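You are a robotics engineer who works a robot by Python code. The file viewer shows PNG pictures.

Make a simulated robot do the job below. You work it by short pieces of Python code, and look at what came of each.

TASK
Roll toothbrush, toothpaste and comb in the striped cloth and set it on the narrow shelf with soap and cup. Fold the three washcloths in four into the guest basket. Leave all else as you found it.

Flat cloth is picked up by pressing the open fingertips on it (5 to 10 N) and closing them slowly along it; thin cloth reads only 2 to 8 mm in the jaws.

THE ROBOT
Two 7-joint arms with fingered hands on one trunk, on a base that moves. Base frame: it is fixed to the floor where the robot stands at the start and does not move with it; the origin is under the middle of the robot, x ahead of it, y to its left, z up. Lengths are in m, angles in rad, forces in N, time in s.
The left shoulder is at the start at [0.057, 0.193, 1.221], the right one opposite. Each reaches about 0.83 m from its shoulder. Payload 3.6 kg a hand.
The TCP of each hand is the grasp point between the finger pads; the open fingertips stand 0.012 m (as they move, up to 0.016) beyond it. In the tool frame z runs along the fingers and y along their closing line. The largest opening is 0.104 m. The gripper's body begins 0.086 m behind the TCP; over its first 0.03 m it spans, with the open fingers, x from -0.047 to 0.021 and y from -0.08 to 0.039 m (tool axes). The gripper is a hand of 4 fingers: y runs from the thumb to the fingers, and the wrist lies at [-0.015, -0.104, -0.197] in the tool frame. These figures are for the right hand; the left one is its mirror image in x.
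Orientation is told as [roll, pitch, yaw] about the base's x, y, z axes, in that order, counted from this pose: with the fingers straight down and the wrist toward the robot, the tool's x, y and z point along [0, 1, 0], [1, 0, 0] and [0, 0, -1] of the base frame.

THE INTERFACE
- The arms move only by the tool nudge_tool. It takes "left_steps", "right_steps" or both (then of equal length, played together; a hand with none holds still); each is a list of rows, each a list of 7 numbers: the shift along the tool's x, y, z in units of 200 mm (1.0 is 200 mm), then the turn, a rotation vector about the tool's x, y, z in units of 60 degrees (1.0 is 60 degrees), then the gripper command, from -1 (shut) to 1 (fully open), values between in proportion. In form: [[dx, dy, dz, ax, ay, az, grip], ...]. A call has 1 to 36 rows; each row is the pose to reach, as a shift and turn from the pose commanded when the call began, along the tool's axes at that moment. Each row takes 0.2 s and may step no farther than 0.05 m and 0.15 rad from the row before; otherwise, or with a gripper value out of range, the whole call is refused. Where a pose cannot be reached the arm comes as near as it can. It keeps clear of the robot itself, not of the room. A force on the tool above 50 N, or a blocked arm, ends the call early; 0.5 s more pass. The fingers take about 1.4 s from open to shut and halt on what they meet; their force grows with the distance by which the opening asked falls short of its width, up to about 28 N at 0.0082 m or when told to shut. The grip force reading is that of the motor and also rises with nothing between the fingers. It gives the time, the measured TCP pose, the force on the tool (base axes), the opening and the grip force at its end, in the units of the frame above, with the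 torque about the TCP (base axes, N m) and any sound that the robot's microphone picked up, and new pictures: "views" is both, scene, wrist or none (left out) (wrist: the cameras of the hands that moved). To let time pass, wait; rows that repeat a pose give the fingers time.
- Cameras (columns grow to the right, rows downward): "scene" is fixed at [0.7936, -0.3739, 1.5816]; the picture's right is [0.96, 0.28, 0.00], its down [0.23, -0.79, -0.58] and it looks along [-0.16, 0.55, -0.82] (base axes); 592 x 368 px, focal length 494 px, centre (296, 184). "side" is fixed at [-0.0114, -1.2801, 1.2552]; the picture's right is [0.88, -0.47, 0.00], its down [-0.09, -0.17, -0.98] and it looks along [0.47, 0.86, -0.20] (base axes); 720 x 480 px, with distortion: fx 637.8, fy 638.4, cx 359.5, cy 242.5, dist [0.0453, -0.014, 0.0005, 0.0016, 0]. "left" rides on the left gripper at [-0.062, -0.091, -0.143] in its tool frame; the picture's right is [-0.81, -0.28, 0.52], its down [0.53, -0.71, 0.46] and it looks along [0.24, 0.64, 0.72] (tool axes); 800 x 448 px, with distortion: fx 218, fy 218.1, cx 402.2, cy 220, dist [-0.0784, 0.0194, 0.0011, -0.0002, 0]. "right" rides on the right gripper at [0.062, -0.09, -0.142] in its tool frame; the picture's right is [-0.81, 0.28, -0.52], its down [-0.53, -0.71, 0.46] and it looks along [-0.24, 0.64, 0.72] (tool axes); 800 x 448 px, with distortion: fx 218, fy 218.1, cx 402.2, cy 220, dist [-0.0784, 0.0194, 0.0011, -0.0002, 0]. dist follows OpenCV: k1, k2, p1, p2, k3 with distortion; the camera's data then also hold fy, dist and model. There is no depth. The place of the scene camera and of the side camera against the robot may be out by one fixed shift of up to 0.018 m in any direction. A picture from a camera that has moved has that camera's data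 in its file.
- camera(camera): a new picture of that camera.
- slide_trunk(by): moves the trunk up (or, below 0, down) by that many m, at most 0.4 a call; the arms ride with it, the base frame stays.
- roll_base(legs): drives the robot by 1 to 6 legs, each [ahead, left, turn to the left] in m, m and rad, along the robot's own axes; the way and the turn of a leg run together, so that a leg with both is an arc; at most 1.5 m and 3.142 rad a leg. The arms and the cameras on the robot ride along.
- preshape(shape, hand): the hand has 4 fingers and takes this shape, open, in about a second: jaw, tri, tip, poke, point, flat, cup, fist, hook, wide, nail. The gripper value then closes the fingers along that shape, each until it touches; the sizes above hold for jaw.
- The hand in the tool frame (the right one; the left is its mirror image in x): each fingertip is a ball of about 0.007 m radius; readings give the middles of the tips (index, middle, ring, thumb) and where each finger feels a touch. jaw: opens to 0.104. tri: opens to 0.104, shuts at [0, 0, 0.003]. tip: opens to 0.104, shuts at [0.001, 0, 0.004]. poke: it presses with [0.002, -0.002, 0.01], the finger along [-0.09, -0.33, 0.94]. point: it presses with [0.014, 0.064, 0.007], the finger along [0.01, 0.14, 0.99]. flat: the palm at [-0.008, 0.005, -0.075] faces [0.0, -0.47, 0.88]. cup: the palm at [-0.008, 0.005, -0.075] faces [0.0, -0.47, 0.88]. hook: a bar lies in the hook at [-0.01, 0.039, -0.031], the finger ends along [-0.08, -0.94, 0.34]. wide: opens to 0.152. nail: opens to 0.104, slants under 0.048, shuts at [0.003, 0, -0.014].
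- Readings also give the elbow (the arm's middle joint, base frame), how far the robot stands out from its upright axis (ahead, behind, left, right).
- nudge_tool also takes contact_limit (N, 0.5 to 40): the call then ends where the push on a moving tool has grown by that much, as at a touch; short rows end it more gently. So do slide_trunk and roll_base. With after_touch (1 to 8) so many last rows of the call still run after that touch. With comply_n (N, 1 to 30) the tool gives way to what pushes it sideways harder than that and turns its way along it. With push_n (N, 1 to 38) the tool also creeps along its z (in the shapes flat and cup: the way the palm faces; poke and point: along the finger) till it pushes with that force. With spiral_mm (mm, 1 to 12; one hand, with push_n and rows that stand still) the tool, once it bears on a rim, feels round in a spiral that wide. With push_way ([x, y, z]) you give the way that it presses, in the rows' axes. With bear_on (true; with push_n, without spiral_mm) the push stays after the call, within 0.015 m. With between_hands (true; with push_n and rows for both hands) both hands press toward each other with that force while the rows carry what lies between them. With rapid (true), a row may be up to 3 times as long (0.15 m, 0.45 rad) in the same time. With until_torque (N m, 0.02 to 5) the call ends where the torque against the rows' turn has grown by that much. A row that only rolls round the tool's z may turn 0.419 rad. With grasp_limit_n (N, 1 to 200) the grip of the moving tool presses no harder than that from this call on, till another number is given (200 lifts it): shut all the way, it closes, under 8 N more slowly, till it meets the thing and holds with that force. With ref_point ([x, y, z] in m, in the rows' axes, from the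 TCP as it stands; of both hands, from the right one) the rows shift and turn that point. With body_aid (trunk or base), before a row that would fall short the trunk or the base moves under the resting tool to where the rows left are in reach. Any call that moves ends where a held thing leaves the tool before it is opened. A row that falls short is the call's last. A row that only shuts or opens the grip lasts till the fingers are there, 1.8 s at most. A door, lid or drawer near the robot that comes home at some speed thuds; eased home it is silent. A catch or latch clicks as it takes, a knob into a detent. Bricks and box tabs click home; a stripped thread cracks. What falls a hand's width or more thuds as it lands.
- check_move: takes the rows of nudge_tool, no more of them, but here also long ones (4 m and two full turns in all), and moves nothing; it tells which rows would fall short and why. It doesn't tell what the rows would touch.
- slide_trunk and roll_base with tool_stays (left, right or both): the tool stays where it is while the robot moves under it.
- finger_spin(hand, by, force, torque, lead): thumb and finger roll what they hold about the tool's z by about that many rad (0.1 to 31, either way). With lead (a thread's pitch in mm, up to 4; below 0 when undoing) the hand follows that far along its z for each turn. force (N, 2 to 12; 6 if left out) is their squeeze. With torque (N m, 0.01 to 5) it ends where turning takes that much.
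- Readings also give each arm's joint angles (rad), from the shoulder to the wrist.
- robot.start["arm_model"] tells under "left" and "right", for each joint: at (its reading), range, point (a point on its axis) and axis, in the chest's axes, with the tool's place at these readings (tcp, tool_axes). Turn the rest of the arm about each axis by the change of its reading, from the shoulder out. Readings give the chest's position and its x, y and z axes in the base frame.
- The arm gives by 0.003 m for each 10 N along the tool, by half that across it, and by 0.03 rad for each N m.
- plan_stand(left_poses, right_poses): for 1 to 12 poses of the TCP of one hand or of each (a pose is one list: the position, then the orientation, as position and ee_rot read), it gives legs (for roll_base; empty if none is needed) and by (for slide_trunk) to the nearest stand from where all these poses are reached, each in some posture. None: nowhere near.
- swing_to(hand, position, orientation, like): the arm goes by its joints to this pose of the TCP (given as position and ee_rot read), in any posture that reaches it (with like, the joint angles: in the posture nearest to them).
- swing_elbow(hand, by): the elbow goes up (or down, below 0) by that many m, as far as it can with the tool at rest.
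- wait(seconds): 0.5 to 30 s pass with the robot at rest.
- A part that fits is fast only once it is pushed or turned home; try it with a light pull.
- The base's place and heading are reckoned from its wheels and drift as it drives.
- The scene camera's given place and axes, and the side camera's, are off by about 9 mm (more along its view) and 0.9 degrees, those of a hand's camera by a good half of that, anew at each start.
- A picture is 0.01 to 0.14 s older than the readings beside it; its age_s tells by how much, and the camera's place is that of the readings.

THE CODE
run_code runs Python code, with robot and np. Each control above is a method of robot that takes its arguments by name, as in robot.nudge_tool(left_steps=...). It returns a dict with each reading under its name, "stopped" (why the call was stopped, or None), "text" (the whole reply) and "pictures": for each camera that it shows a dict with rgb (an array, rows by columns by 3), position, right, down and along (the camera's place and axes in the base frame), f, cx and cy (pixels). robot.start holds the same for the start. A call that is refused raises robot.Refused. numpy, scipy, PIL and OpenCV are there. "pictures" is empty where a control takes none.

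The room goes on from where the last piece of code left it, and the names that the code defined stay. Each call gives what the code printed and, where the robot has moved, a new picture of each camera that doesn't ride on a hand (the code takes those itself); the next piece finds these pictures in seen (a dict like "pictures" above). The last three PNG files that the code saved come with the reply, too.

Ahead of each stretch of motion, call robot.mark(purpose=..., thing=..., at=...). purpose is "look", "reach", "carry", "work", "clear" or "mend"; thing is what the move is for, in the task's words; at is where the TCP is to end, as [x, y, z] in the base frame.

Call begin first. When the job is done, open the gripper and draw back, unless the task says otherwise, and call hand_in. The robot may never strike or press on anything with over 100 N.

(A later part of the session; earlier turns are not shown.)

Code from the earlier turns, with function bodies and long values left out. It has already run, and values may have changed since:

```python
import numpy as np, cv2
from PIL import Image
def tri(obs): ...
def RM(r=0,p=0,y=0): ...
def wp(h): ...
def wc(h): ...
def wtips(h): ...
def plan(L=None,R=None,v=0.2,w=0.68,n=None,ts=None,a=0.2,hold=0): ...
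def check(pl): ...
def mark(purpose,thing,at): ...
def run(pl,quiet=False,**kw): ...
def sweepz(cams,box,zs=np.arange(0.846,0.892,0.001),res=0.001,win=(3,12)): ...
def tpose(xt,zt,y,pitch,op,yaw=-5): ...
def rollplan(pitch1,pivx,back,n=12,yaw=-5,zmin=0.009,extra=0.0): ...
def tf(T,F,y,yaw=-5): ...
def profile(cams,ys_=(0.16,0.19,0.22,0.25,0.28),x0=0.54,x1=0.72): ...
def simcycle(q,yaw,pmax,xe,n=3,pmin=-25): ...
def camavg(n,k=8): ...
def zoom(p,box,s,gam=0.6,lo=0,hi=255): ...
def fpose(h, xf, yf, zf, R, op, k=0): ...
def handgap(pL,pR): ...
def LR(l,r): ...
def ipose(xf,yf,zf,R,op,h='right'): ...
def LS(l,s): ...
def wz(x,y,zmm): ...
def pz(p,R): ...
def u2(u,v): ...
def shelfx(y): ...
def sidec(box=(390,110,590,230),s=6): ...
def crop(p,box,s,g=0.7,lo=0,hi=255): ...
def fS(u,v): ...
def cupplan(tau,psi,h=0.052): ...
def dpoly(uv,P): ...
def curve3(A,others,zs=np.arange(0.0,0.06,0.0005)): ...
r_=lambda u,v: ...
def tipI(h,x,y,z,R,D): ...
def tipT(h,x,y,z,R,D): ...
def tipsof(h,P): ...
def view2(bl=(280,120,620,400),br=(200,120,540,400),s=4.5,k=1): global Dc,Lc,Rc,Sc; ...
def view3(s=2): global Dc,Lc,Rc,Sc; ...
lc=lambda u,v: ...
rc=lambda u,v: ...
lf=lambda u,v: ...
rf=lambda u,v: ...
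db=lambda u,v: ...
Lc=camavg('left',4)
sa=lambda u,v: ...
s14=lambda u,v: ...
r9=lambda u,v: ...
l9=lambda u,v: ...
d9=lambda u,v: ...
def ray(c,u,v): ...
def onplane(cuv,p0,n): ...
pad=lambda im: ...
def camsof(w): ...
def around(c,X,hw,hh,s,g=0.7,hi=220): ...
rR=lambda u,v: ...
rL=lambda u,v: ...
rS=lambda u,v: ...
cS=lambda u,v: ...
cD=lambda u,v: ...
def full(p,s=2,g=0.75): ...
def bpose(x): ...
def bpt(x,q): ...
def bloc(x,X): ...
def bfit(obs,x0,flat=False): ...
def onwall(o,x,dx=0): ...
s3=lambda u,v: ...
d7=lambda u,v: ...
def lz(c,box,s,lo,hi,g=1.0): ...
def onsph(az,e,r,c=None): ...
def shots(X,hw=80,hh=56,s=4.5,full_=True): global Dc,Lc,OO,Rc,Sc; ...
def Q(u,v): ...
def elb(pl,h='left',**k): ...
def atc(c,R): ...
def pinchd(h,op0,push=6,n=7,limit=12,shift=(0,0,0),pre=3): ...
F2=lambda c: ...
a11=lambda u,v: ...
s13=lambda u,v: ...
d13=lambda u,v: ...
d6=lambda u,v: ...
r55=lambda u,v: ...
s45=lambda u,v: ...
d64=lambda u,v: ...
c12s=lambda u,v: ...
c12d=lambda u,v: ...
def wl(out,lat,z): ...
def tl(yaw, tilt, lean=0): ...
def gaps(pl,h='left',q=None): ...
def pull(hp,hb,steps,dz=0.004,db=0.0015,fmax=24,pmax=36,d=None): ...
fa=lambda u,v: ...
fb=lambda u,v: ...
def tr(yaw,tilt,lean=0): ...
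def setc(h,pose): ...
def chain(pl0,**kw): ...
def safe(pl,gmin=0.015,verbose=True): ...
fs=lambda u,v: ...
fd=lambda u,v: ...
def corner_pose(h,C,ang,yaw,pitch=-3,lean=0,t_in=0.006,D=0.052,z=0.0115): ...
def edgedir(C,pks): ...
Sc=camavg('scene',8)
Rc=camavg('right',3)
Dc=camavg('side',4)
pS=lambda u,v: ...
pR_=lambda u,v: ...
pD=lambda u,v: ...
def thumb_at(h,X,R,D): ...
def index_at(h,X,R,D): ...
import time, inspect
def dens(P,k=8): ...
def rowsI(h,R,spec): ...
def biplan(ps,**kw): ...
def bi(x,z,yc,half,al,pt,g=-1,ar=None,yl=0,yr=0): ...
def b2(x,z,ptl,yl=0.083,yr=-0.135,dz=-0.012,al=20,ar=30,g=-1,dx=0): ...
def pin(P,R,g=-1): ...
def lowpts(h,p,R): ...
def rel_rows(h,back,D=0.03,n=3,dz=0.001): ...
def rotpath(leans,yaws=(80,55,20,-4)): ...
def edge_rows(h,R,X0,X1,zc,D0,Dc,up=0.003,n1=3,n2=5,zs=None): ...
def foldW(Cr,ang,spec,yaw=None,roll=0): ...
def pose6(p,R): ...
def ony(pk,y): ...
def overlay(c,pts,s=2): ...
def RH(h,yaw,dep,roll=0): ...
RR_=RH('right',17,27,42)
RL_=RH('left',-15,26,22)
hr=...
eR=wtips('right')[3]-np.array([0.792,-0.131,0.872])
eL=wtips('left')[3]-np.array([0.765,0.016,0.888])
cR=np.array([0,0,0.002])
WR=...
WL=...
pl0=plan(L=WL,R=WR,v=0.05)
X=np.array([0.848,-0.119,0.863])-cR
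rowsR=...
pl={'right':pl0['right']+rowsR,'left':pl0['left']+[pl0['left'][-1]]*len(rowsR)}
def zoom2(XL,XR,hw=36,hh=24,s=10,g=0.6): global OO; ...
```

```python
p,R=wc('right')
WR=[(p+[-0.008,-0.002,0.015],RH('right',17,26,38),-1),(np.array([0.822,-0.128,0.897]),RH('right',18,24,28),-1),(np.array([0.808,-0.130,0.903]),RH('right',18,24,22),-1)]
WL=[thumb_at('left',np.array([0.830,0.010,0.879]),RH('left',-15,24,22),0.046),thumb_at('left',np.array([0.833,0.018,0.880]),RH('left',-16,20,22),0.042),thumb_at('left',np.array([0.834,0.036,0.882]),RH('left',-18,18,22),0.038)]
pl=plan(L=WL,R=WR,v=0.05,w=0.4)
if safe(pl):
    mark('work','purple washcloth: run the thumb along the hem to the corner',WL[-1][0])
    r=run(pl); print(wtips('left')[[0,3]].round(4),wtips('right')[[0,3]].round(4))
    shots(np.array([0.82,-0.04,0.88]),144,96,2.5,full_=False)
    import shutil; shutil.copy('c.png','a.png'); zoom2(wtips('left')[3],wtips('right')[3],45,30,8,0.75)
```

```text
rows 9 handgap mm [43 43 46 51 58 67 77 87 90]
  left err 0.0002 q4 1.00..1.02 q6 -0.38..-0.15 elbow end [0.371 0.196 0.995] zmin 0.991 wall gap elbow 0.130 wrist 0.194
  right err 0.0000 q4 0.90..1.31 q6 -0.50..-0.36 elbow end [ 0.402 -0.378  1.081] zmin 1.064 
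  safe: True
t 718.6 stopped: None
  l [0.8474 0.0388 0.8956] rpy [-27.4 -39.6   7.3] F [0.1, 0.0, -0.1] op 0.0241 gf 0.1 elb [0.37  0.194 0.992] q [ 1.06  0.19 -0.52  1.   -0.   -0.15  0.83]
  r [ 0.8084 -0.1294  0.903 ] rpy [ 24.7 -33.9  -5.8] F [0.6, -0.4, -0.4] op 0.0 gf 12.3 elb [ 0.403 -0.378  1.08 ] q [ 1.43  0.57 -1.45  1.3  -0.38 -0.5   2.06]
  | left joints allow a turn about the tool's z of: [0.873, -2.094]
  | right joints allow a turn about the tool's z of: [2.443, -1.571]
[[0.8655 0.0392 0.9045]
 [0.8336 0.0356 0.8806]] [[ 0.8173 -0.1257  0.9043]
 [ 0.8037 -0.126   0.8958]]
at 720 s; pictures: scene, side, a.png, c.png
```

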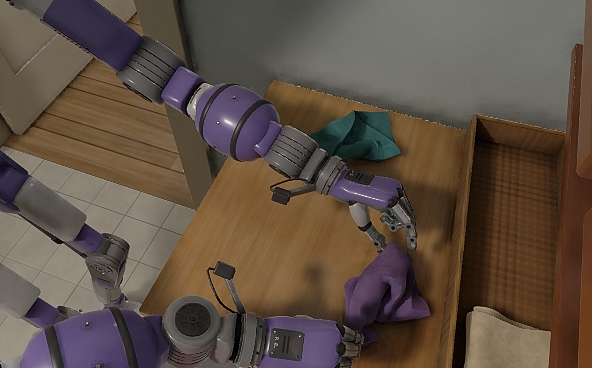

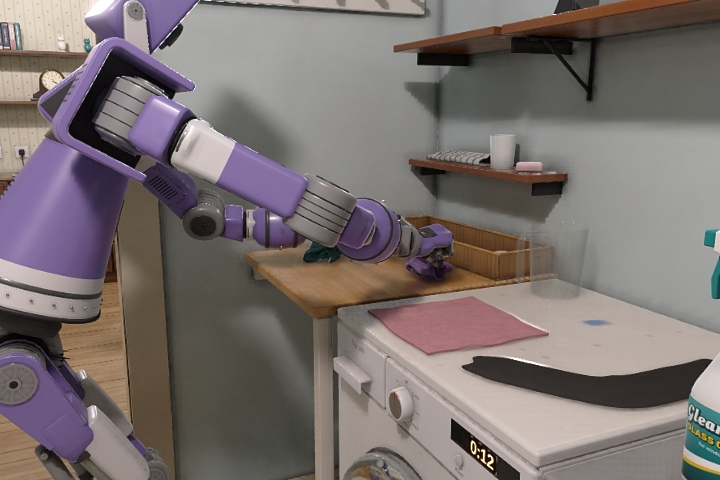

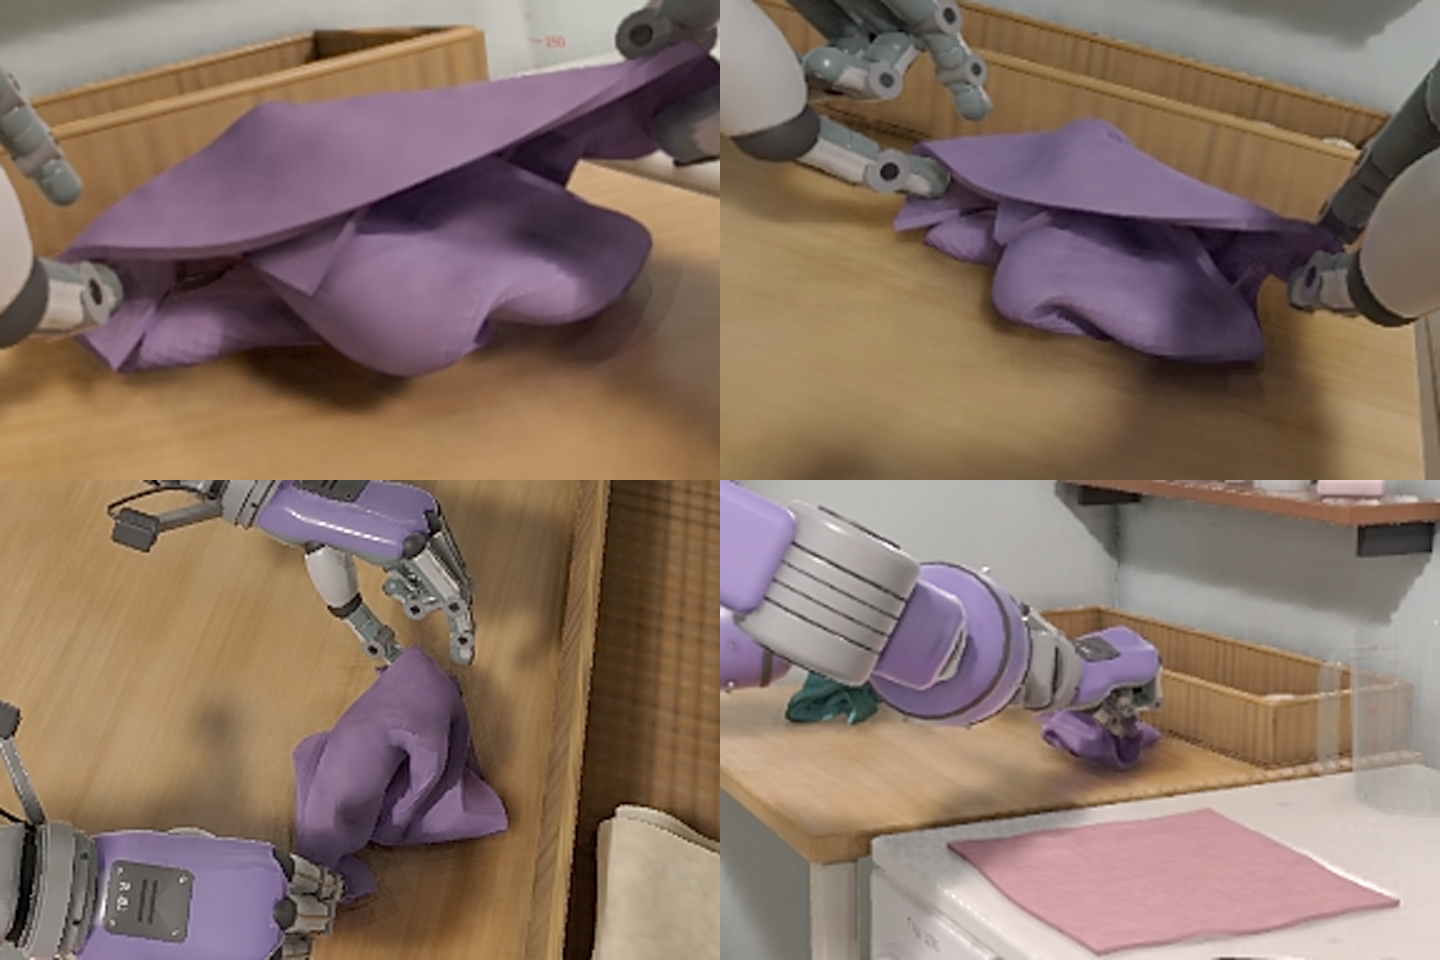

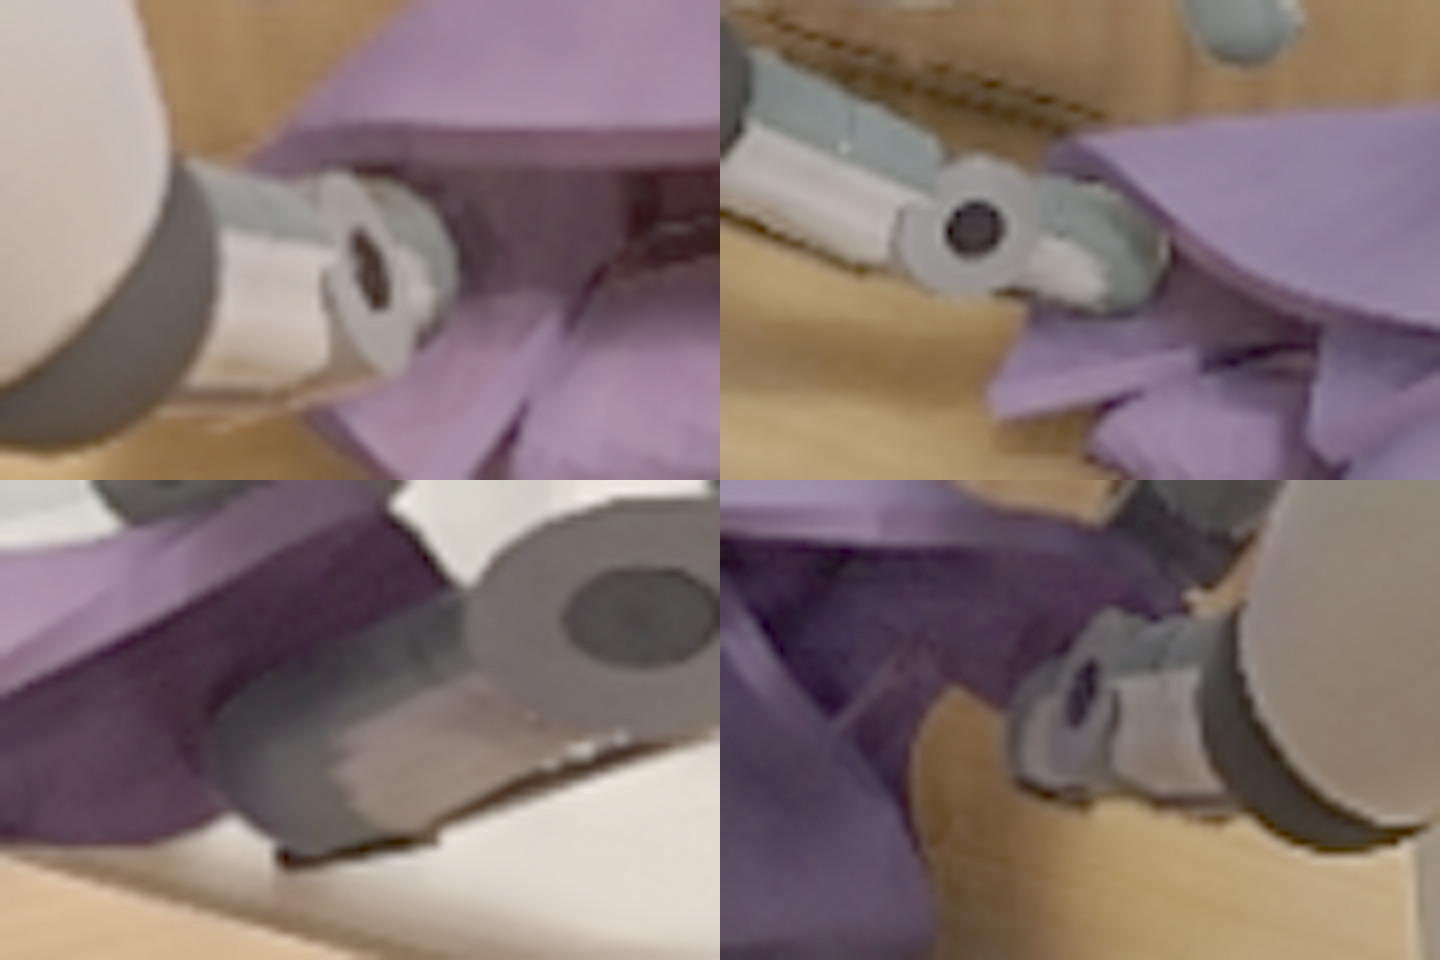

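```python
shots(np.array([0.842,0.032,0.874]),45,30,8,full_=False)
im=np.array(Image.open('c.png')); Image.fromarray((255*(im/255.)**0.75).astype('u1')).save('c.png')
```

```text
at 724 s; pictures: c.png
```

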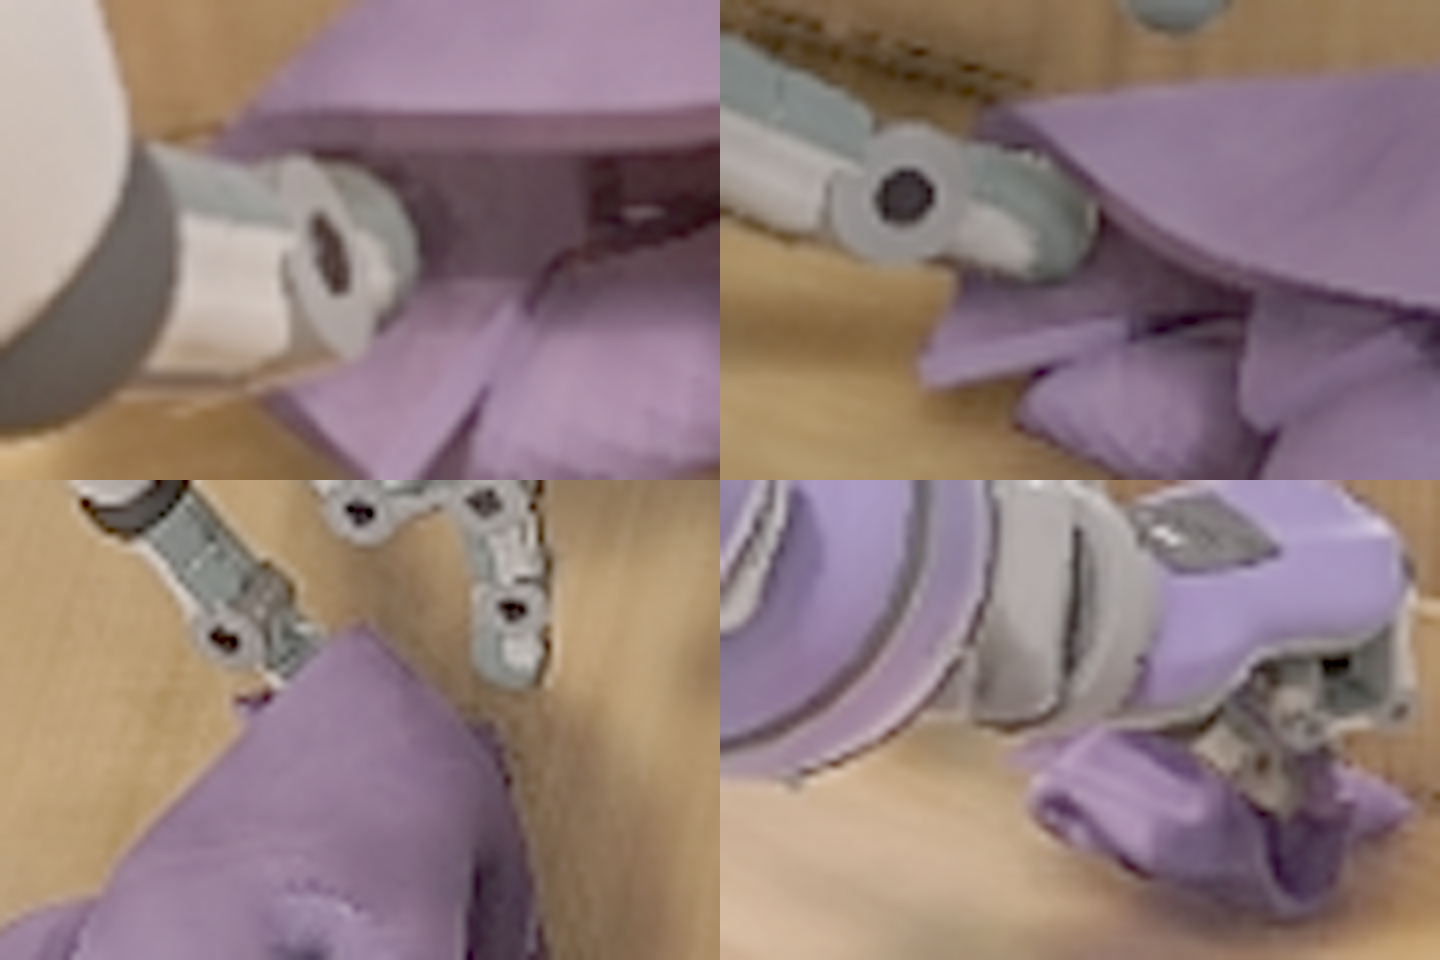

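```python
print('P1',tri([Q(385,485),Q(920,375),Q(238,708)]))
print('side hem',tri([Q(520,295),Q(1128,328)]))
print('apex',tri([Q(985,120),Q(362,625)]),tri([Q(225,140),Q(985,120)]))
print('roof hem',tri([Q(380,128),Q(1070,170)]))
print('top hem low',tri([Q(270,395),Q(965,280)]))
print(wtips('left')[[0,3]])
```

```text
P1 (array([0.82727728, 0.05638612, 0.86434563]), [33.3, 13.9, 21.9])
side hem (array([0.83335774, 0.01909224, 0.86993285]), [0.2, 0.2])
apex (array([0.83569766, 0.04354925, 0.89143731]), [1.1, 1.1]) (array([0.83582185, 0.04236359, 0.89112317]), [0.0, 0.0])
roof hem (array([0.83293582, 0.02810069, 0.88948716]), [0.4, 0.4])
top hem low (array([0.835519  , 0.04439331, 0.86674331]), [1.5, 1.5])
[[0.8654512  0.03917784 0.90446453]
 [0.83362779 0.03555318 0.88058165]]
at 724 s; pictures: none, as the robot has not moved
```

```python
RL2=RH('left',-33,25,68); print(RL2.round(2))
def lowest(h,p,R):
    s=1 if h=='right' else -1
    pts=np.array([[-0.047*s,0.035,-0.04],[-0.047*s,0.0,-0.05],[-0.047*s,-0.03,-0.05],[-0.047*s,0.039,-0.086],[-0.047*s,-0.06,-0.1],[-0.047*s,-0.08,-0.116],[0,-0.044,-0.047]])
    return ((p+pts@R.T)[:,2]).round(3)
WL=[thumb_at('left',np.array([0.834,0.031,0.881]),RH('left',-24,21,42),0.042),thumb_at('left',np.array([0.838,0.025,0.880]),RH('left',-31,24,62),0.044),thumb_at('left',np.array([0.843,0.020,0.880]),RL2,0.042)]
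print(lowest('left',*WL[-1][:2]),lowpts('left',*WL[-1][:2]))
pl=plan(L=WL,v=0.05,w=0.6)
if safe(pl) and check(pl):
    mark('reach','purple washcloth, second corner',WL[-1][0])
    r=run(pl); print(wtips('left')[[0,3]].round(4))
    shots(np.array([0.845,0.028,0.876]),45,30,8,full_=False)
    im=np.array(Image.open('c.png')); Image.fromarray((255*(im/255.)**0.75).astype('u1')).save('c.png')
```

```text
[[-0.12  0.92  0.37]
 [ 0.53  0.38 -0.76]
 [-0.84  0.1  -0.53]]
[0.869 0.871 0.868 0.894 0.891 0.898 0.904] (array([0.875, 0.854, 0.867, 0.893, 0.89 , 0.879, 0.892, 0.973, 0.905]), array([0.9 , 0.89, 0.83, 0.89, 0.79, 0.83, 0.76, 0.73, 0.69]))
rows 9 handgap mm [ 91  96 103 111 121 130 128 125 124]
  left err 0.0002 q4 0.64..1.00 q6 -0.15..0.10 elbow end [0.44  0.215 1.095] zmin 0.996 wall gap elbow 0.096 wrist 0.161
  safe: True
check 9 rows: every row is in reach
t 729.8 stopped: None
  l [0.861  0.0309 0.8827] rpy [-57.9  -6.1  22.5] F [-1.0, 0.7, -0.4] op 0.0263 gf 0.1 elb [0.437 0.214 1.091] q [ 1.54  0.3  -1.66  0.64  1.11  0.09  1.48]
  | left joints allow a turn about the tool's z of: [0.175, -1.047]
[[0.8809 0.0342 0.8835]
 [0.8413 0.0199 0.8797]]
at 731 s; pictures: scene, side, c.png
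```

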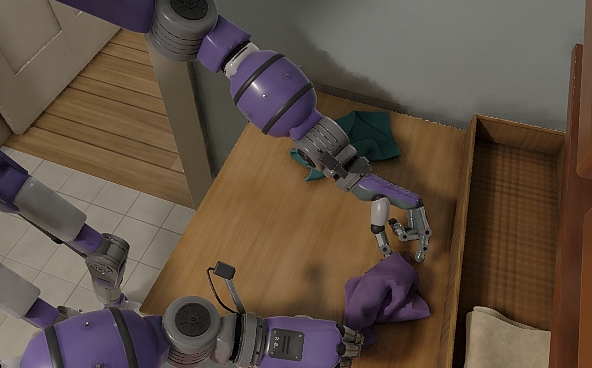

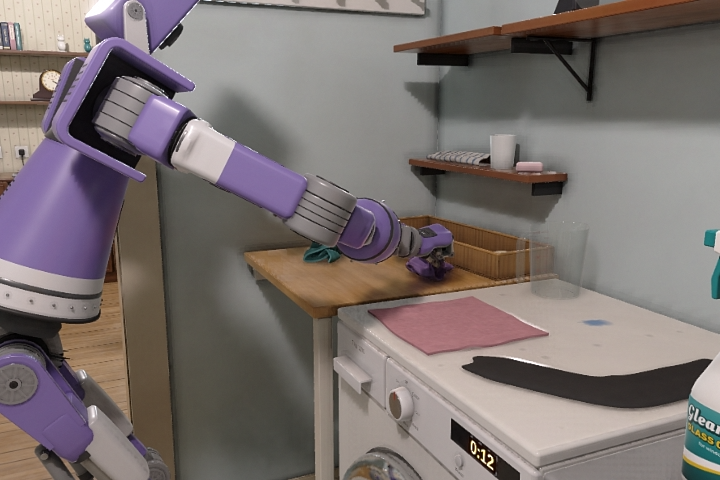

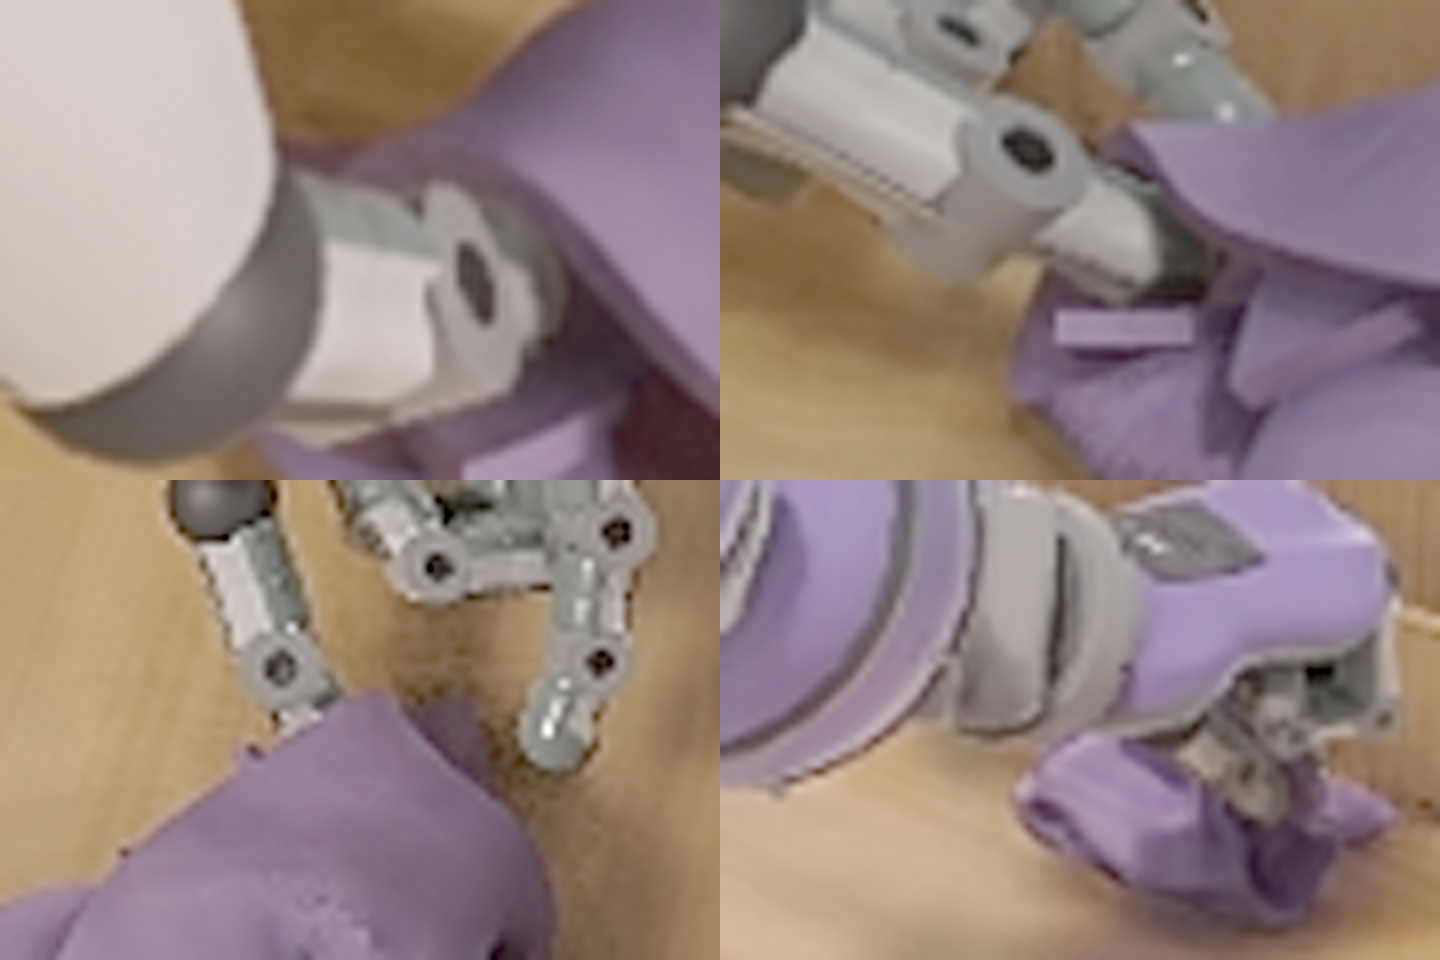

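```python
X=np.array([0.843,0.020,0.880]); yv=RL2[:,1]; zv=RL2[:,2]
rows=[thumb_at('left',X+yv*a+zv*b-[0,0,c],RL2,D) for a,b,c,D in [(0.001,0.002,0.001,0.036),(0.002,0.003,0.002,0.029),(0.003,0.004,0.002,0.023),(0.004,0.004,0.002,0.018),(0.005,0.004,0.002,0.0145),(0.005,0.004,0.002,0.0145),(0.005,0.004,0.002,0.0145)]]
r=run({'left':rows},grasp_limit_n=12); T=wtips('left')[[0,3]]; print(T.round(4),np.linalg.norm(T[0]-T[1]))
shots(np.array([0.852,0.024,0.876]),45,30,8,full_=False)
im=np.array(Image.open('c.png')); Image.fromarray((255*(im/255.)**0.75).astype('u1')).save('c.png')
```

```text
t 736.1 stopped: None
  l [0.8528 0.0227 0.8775] rpy [-57.9  -6.2  22.5] F [0.0, 0.0, -0.7] op 0.0 gf 11.6 elb [0.428 0.221 1.078] q [ 1.46  0.31 -1.44  0.7   1.08  0.02  1.32]
  | left_mean force: [0.01, 0.02, -0.02]
  | right_mean force: [0.04, 0.05, -0.05]
  | left joints allow a turn about the tool's z of: [0.349, -1.047]
[[0.8604 0.02   0.8782]
 [0.8467 0.016  0.875 ]] 0.014671400751121225
at 737 s; pictures: scene, side, c.png
```

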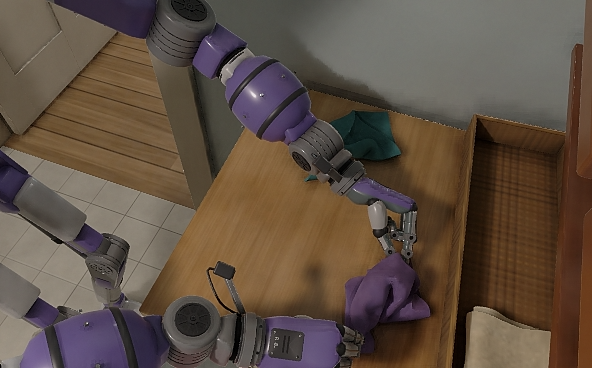

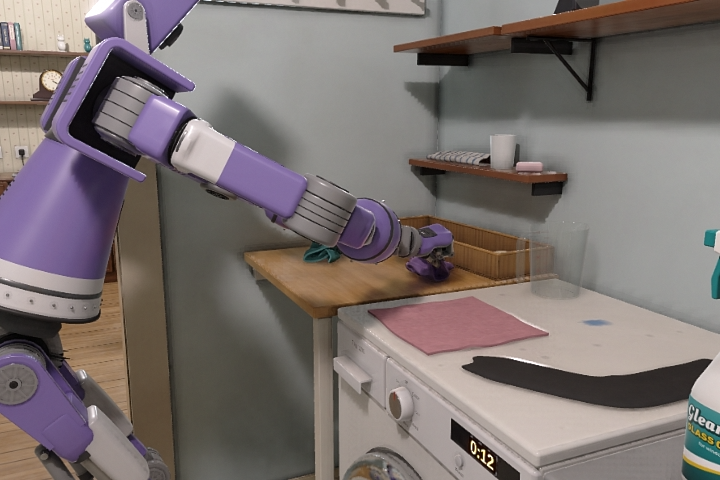

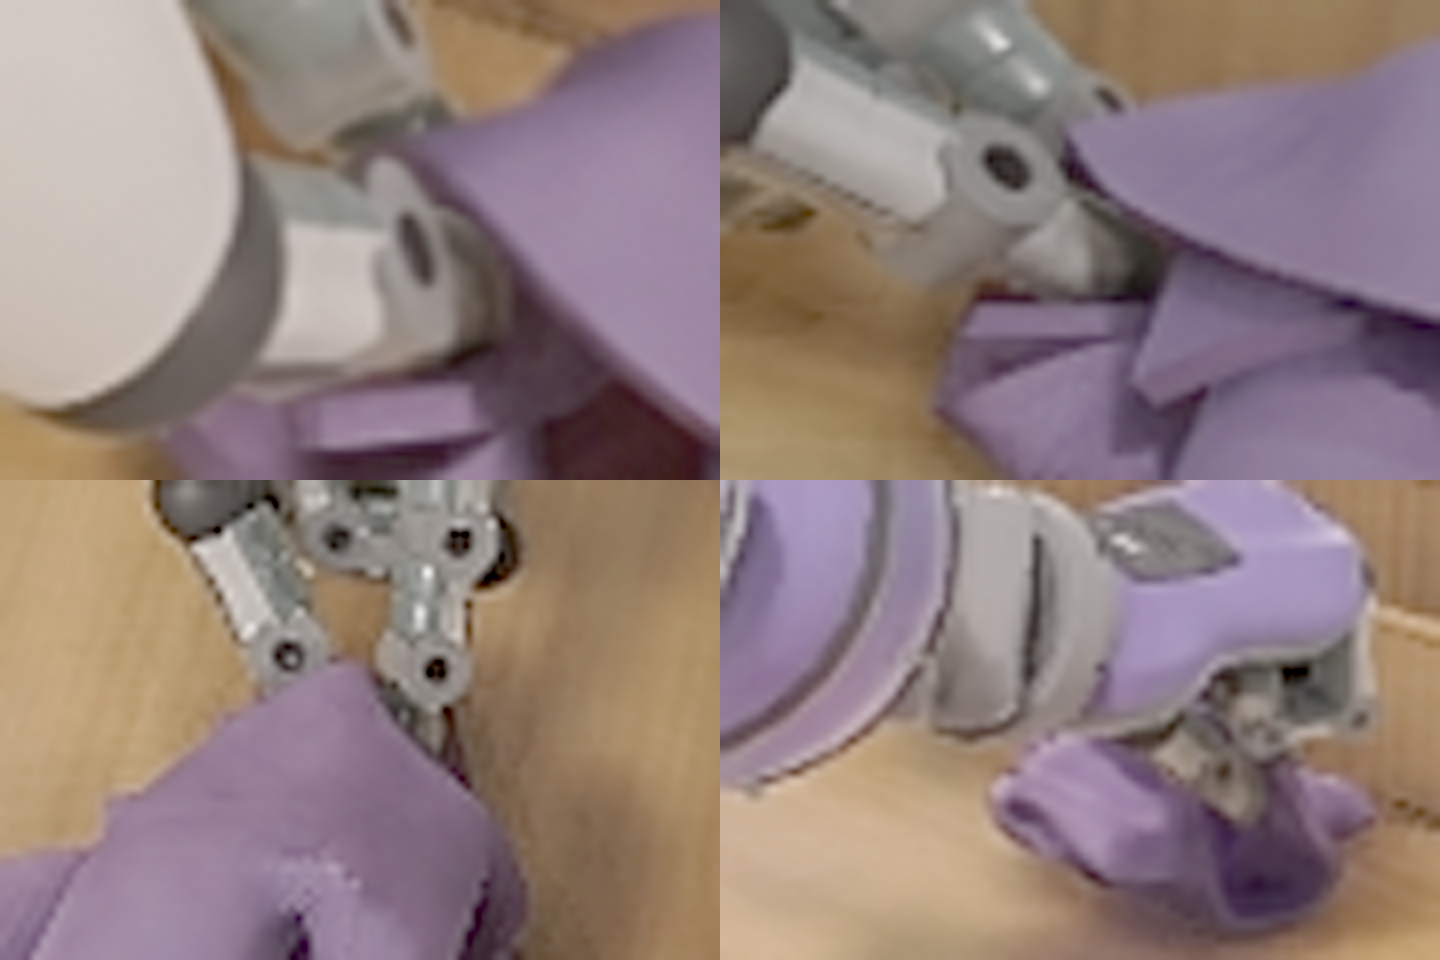

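```python
best=None
for xl,al,pt in ((0.66,10,-20),(0.67,5,-20),(0.68,5,-25),(0.68,0,-20)):
    Lw=[(np.array([0.838,0.034,0.915]),RH('left',-24,26,45),-1),(np.array([0.77,0.05,1.01]),RH('left',-10,33,18),-1),(np.array([xl,0.058,1.10]),RM(-al,pt,0),-1)]
    Rw=[(np.array([0.803,-0.128,0.93]),RH('right',16,26,18),-1),(np.array([0.755,-0.124,1.015]),RH('right',15,33,12),-1),(np.array([xl,-0.122,1.10]),RM(15,pt,0),-1)]
    pl=plan(L=Lw,R=Rw,v=0.13); print(xl,al,pt); safe(pl); o=gaps(pl); print(o[-1][2][3].round(3))
```

```text
0.66 10 -20
rows 20 handgap mm [115 117 119 115 107 100  93  85  76  67  60  56  55  54  54  55  57  59
  60  61]
  left err 0.0002 q4 0.71..2.14 q6 -1.55..0.00 elbow end [0.384 0.312 1.074] zmin 1.017 wall gap elbow 0.013 wrist 0.170
  right err 0.0001 q4 1.32..2.14 q6 -1.10..-0.51 elbow end [ 0.385 -0.454  1.244] zmin 1.083 
  safe: True
  elb [102 101 102 102 101  98  93  85  76  67  58  50  42  35  28  22  18  15
  14  13]
  wr  [170 171 173 176 179 183 188 195 204 211 218 220 221 221 220 219 218 217
 216 216]
  qmin [ 1.14  0.3  -1.4   0.71  0.16 -1.55  0.94] qmax [ 1.44  0.6  -0.67  2.14  1.06  0.    1.29] err 0.0002
[0.384 0.312 1.074]
0.67 5 -20
rows 19 handgap mm [115 117 120 114 105  98  91  83  73  65  58  54  51  48  47  46  47  48
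  48]
  left err 0.0001 q4 0.71..2.10 q6 -1.61..0.00 elbow end [0.396 0.298 1.079] zmin 1.016 wall gap elbow 0.026 wrist 0.170
  right err 0.0001 q4 1.32..2.10 q6 -1.08..-0.51 elbow end [ 0.388 -0.451  1.244] zmin 1.083 
  safe: True
  elb [102 101 102 102 101  97  91  82  73  63  55  47  41  36  32  29  27  26
  26]
  wr  [170 172 174 177 180 184 190 197 205 212 218 222 225 228 231 232 232 232
 232]
  qmin [ 1.14  0.3  -1.39  0.71  0.17 -1.61  0.9 ] qmax [ 1.44  0.55 -0.69  2.1   1.05  0.    1.28] err 0.0001
[0.396 0.298 1.079]
0.68 5 -25
rows 19 handgap mm [115 117 119 114 105  98  92  83  74  66  59  54  51  48  47  47  47  48
  48]
  left err 0.0001 q4 0.71..2.11 q6 -1.53..0.00 elbow end [0.39  0.302 1.071] zmin 1.017 wall gap elbow 0.023 wrist 0.170
  right err 0.0001 q4 1.32..2.11 q6 -1.06..-0.51 elbow end [ 0.388 -0.452  1.234] zmin 1.083 
  safe: True
  elb [102 101 102 102 101  97  92  83  73  64  56  48  42  36  31  28  25  24
  23]
  wr  [170 171 174 177 180 184 189 196 204 211 218 222 225 228 231 232 232 232
 232]
  qmin [ 1.14  0.3  -1.39  0.71  0.17 -1.53  0.91] qmax [ 1.44  0.57 -0.69  2.11  1.05  0.    1.29] err 0.0001
[0.39  0.302 1.071]
0.68 0 -20
rows 19 handgap mm [115 117 119 114 105  99  92  84  75  67  59  53  49  44  41  38  37  36
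  36]
  left err 0.0001 q4 0.71..2.04 q6 -1.67..0.00 elbow end [0.408 0.286 1.085] zmin 1.017 wall gap elbow 0.037 wrist 0.170
  right err 0.0001 q4 1.32..2.06 q6 -1.05..-0.51 elbow end [ 0.391 -0.448  1.244] zmin 1.083 
  safe: True
  elb [102 101 102 102 101  97  92  83  73  64  55  49  43  40  38  37  37  38
  38]
  wr  [170 171 174 177 180 184 189 196 203 210 217 223 228 233 239 243 246 248
 249]
  qmin [ 1.14  0.3  -1.39  0.71  0.17 -1.67  0.86] qmax [ 1.44  0.52 -0.69  2.04  1.05  0.    1.29] err 0.0001
[0.408 0.286 1.085]
at 737 s; pictures: none, as the robot has not moved
```

```python
xl,al,pt=0.675,6,-20
Lw=[(np.array([0.838,0.034,0.915]),RH('left',-24,26,45),-1),(np.array([0.77,0.05,1.01]),RH('left',-10,33,18),-1),(np.array([xl,0.058,1.105]),RM(-al,pt,0),-1)]
Rw=[(np.array([0.803,-0.128,0.93]),RH('right',16,26,18),-1),(np.array([0.755,-0.124,1.015]),RH('right',15,33,12),-1),(np.array([xl,-0.122,1.105]),RM(17,pt,0),-1)]
pl=plan(L=Lw,R=Rw,v=0.13)
if safe(pl,verbose=False) and check(pl):
    mark('work','purple washcloth: lift and spread for the first fold',Lw[-1][0])
    r=run(pl); time.sleep(1.5)
    shots(np.array([0.67,-0.03,0.98]),144,96,2.5)
```

```text
check 19 rows: every row is in reach
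t 744.8 stopped: None
  l [0.6762 0.0588 1.1062] rpy [ -6.  -20.1   0.1] F [0.1, -0.2, -0.5] op 0.0 gf 11.7 elb [0.401 0.301 1.086] q [ 1.38  0.57 -0.73  2.08  0.46 -1.59  0.92]
  r [ 0.6753 -0.1225  1.1049] rpy [ 17.2 -20.1  -0.1] F [-0.2, 0.1, 0.7] op 0.0 gf 12.3 elb [ 0.385 -0.455  1.243] q [ 2.07  0.87 -1.62  2.08  0.69 -1.03  1.55]
  | left joints allow a turn about the tool's z of: [3.84, -1.92]
  | right joints allow a turn about the tool's z of: [1.92, -0.698]
at 747 s; pictures: scene, side, c.png, a.png, b.png
```

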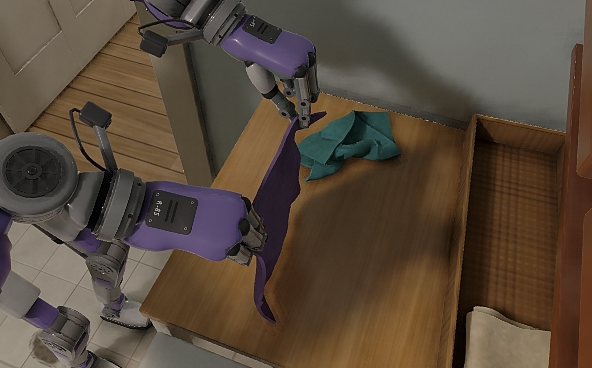

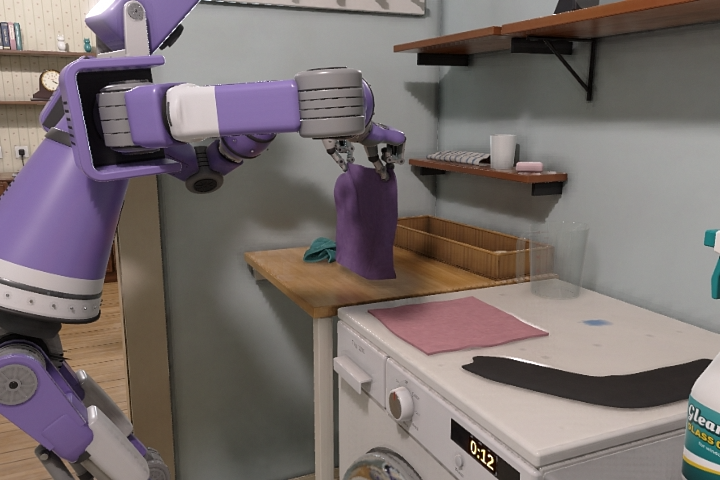

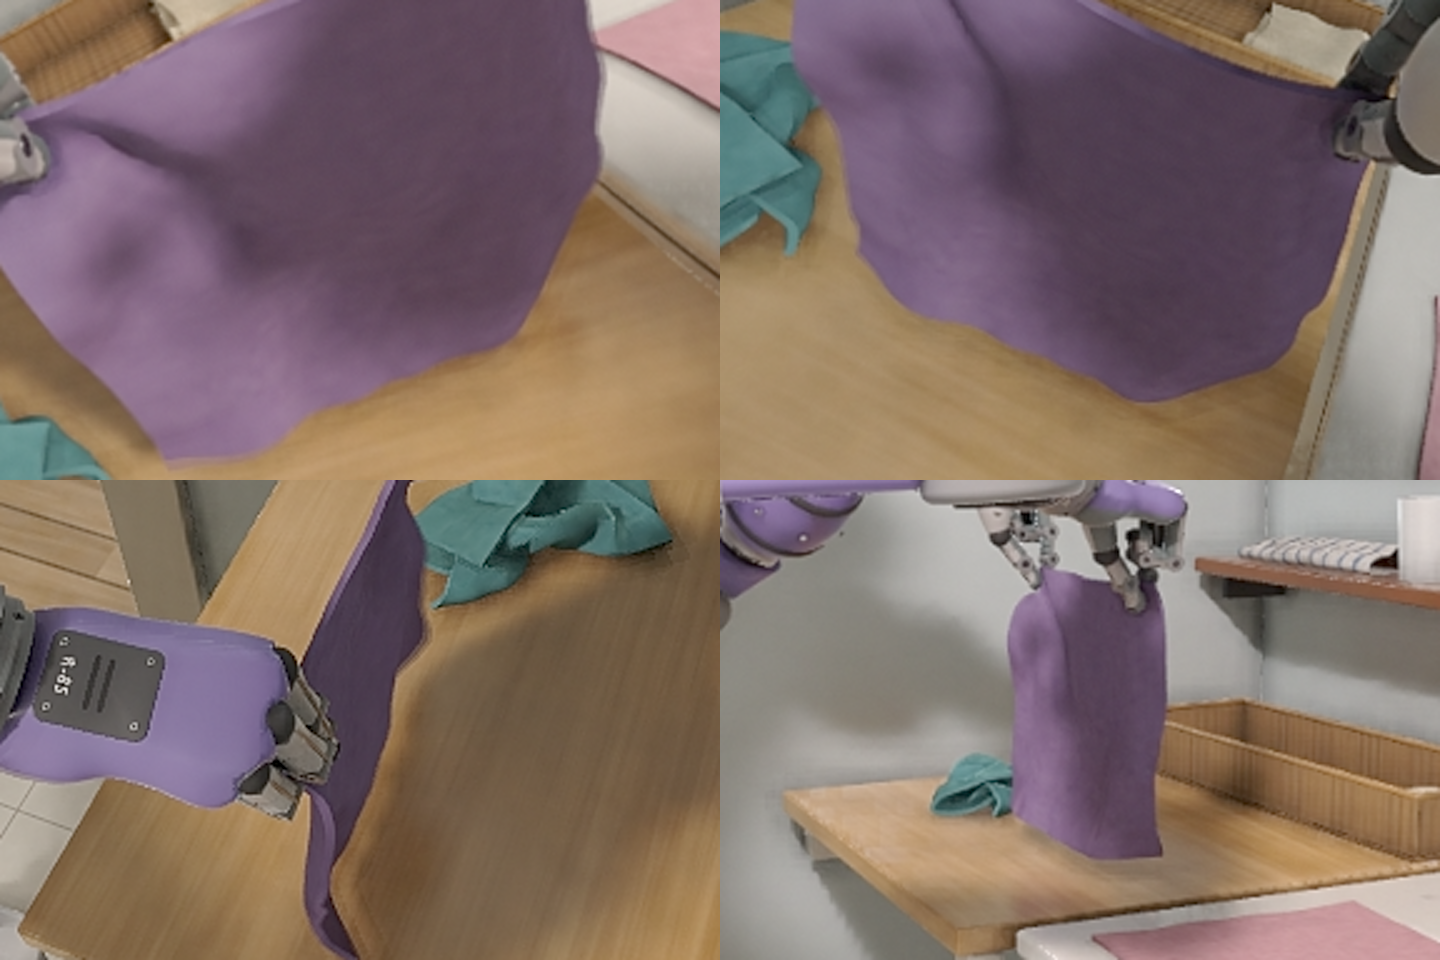

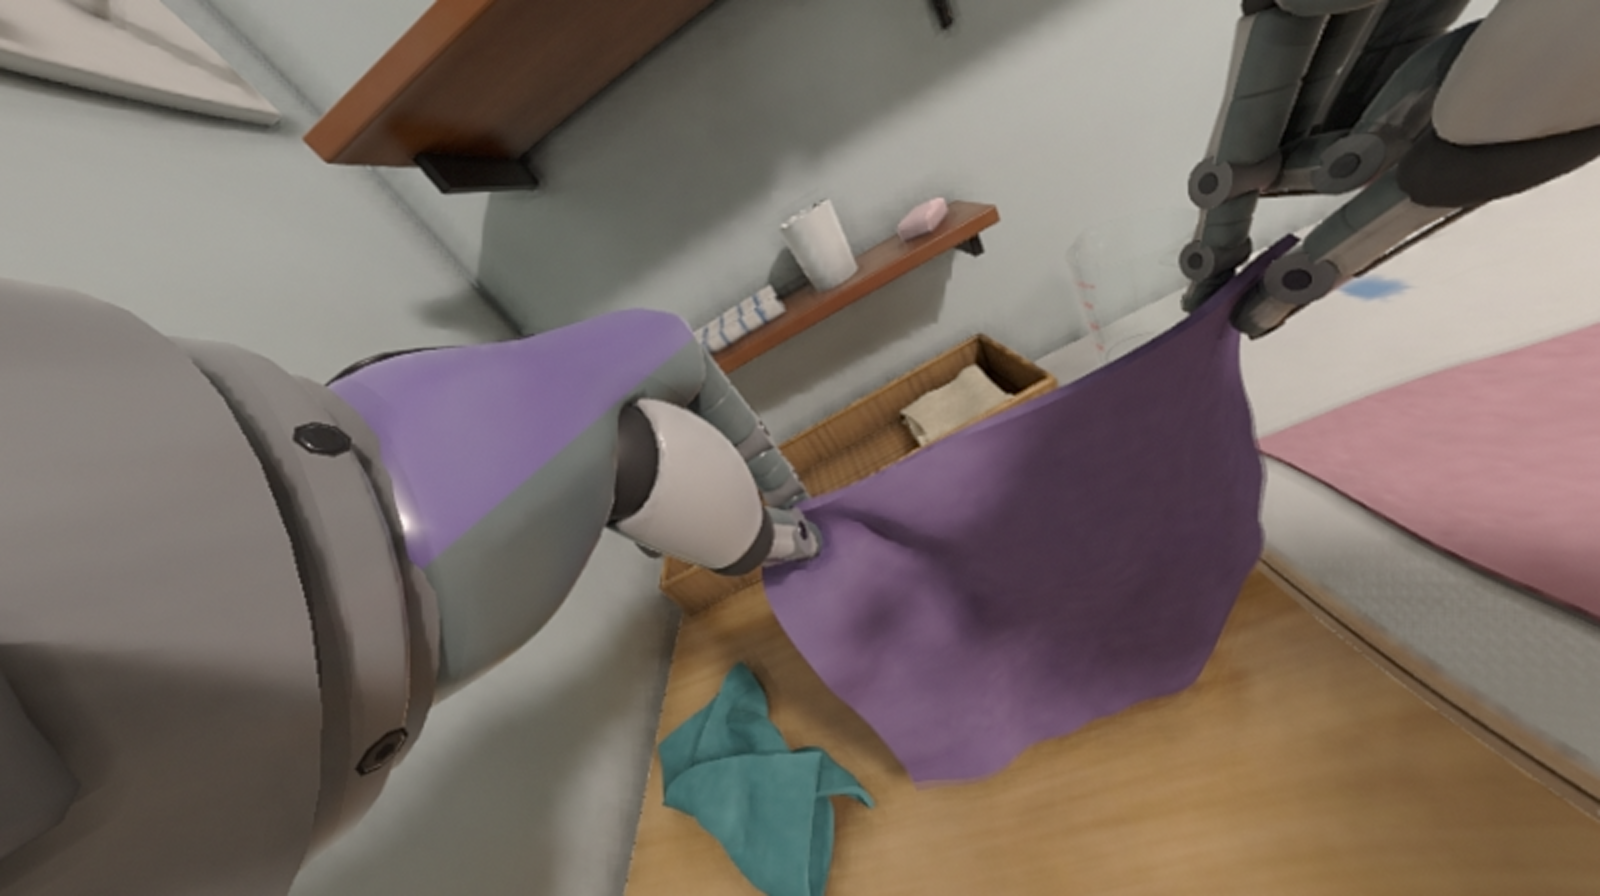

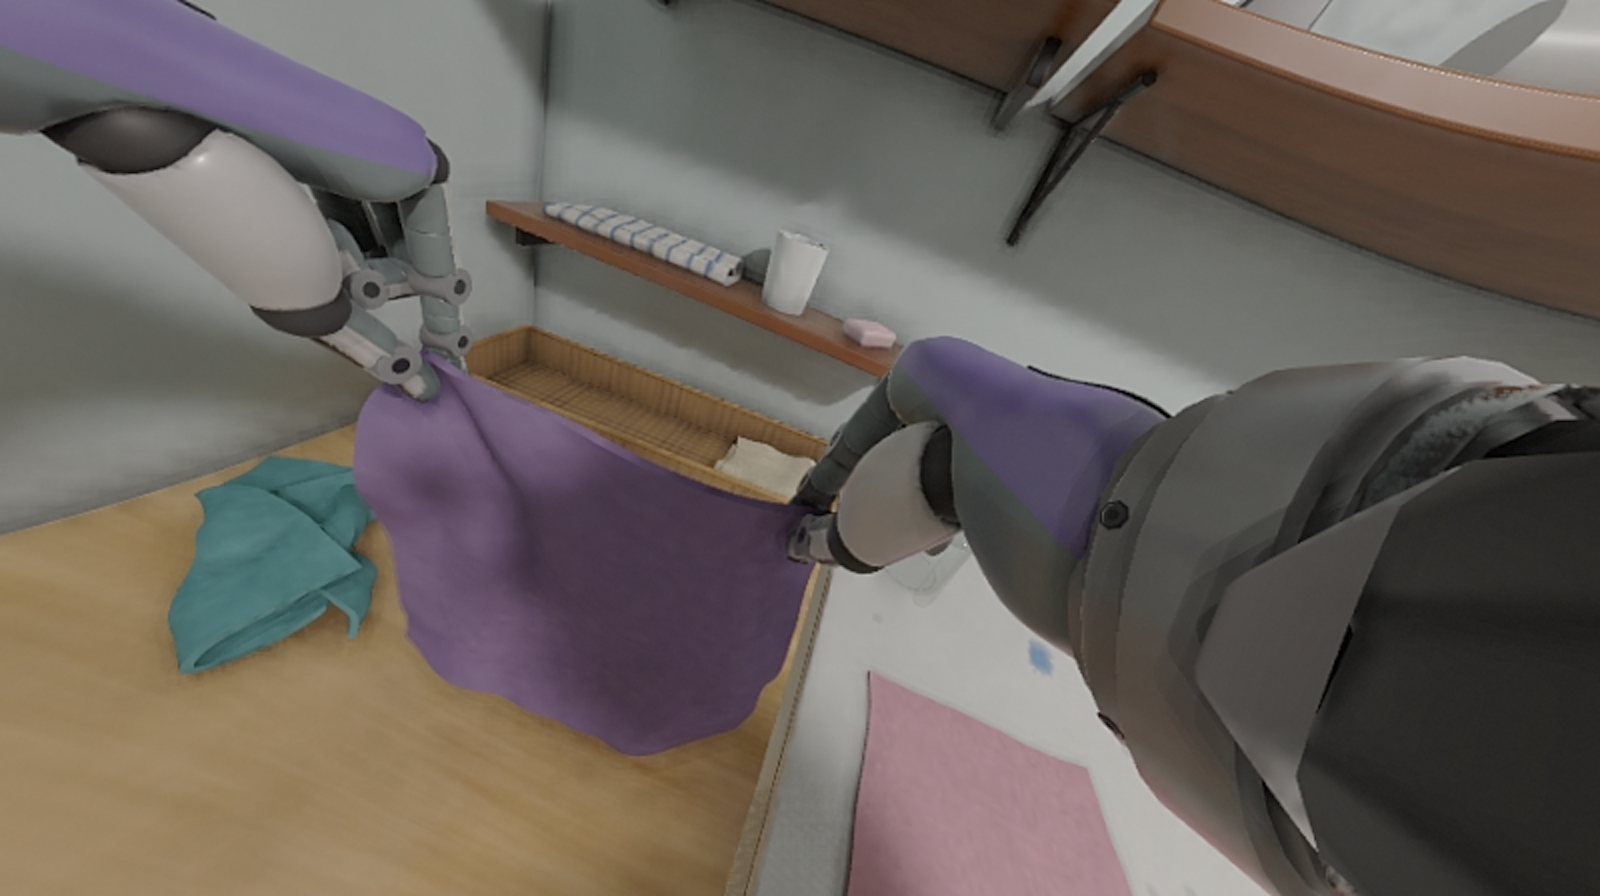

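```python
print('BL',tri([F2(Lc)(917,786),F2(Rc)(407,636)]))
print('BR',tri([(Sc,275,322),Q(1162,855)]))
print('Bmid',tri([F2(Lc)(1190,688),F2(Rc)(640,754)]))
print('TR',tri([F2(Lc)(1294,238),F2(Rc)(832,514)]), wtips('right')[[0,3]].mean(0))
print(wtips('left')[[0,3]].mean(0))
Image.fromarray(np.hstack([lz(Sc,(250,60,350,160),7,10,170,0.8),lz(Dc,(320,140,420,240),7,20,200,0.8)])).save('a.png')
```

```text
BL (array([0.66258576, 0.0980018 , 0.88588964]), [5.6, 5.6])
BR (array([ 0.69579512, -0.12661021,  0.87553756]), [0.3, 0.3])
Bmid (array([ 0.6632376 , -0.08142076,  0.8585072 ]), [3.5, 3.5])
TR (array([ 0.66228123, -0.12594433,  1.12356716]), [1.3, 1.3]) [ 0.6764153  -0.12110131  1.10119039]
[0.67744799 0.05859406 1.10299781]
at 747 s; pictures: a.png
```

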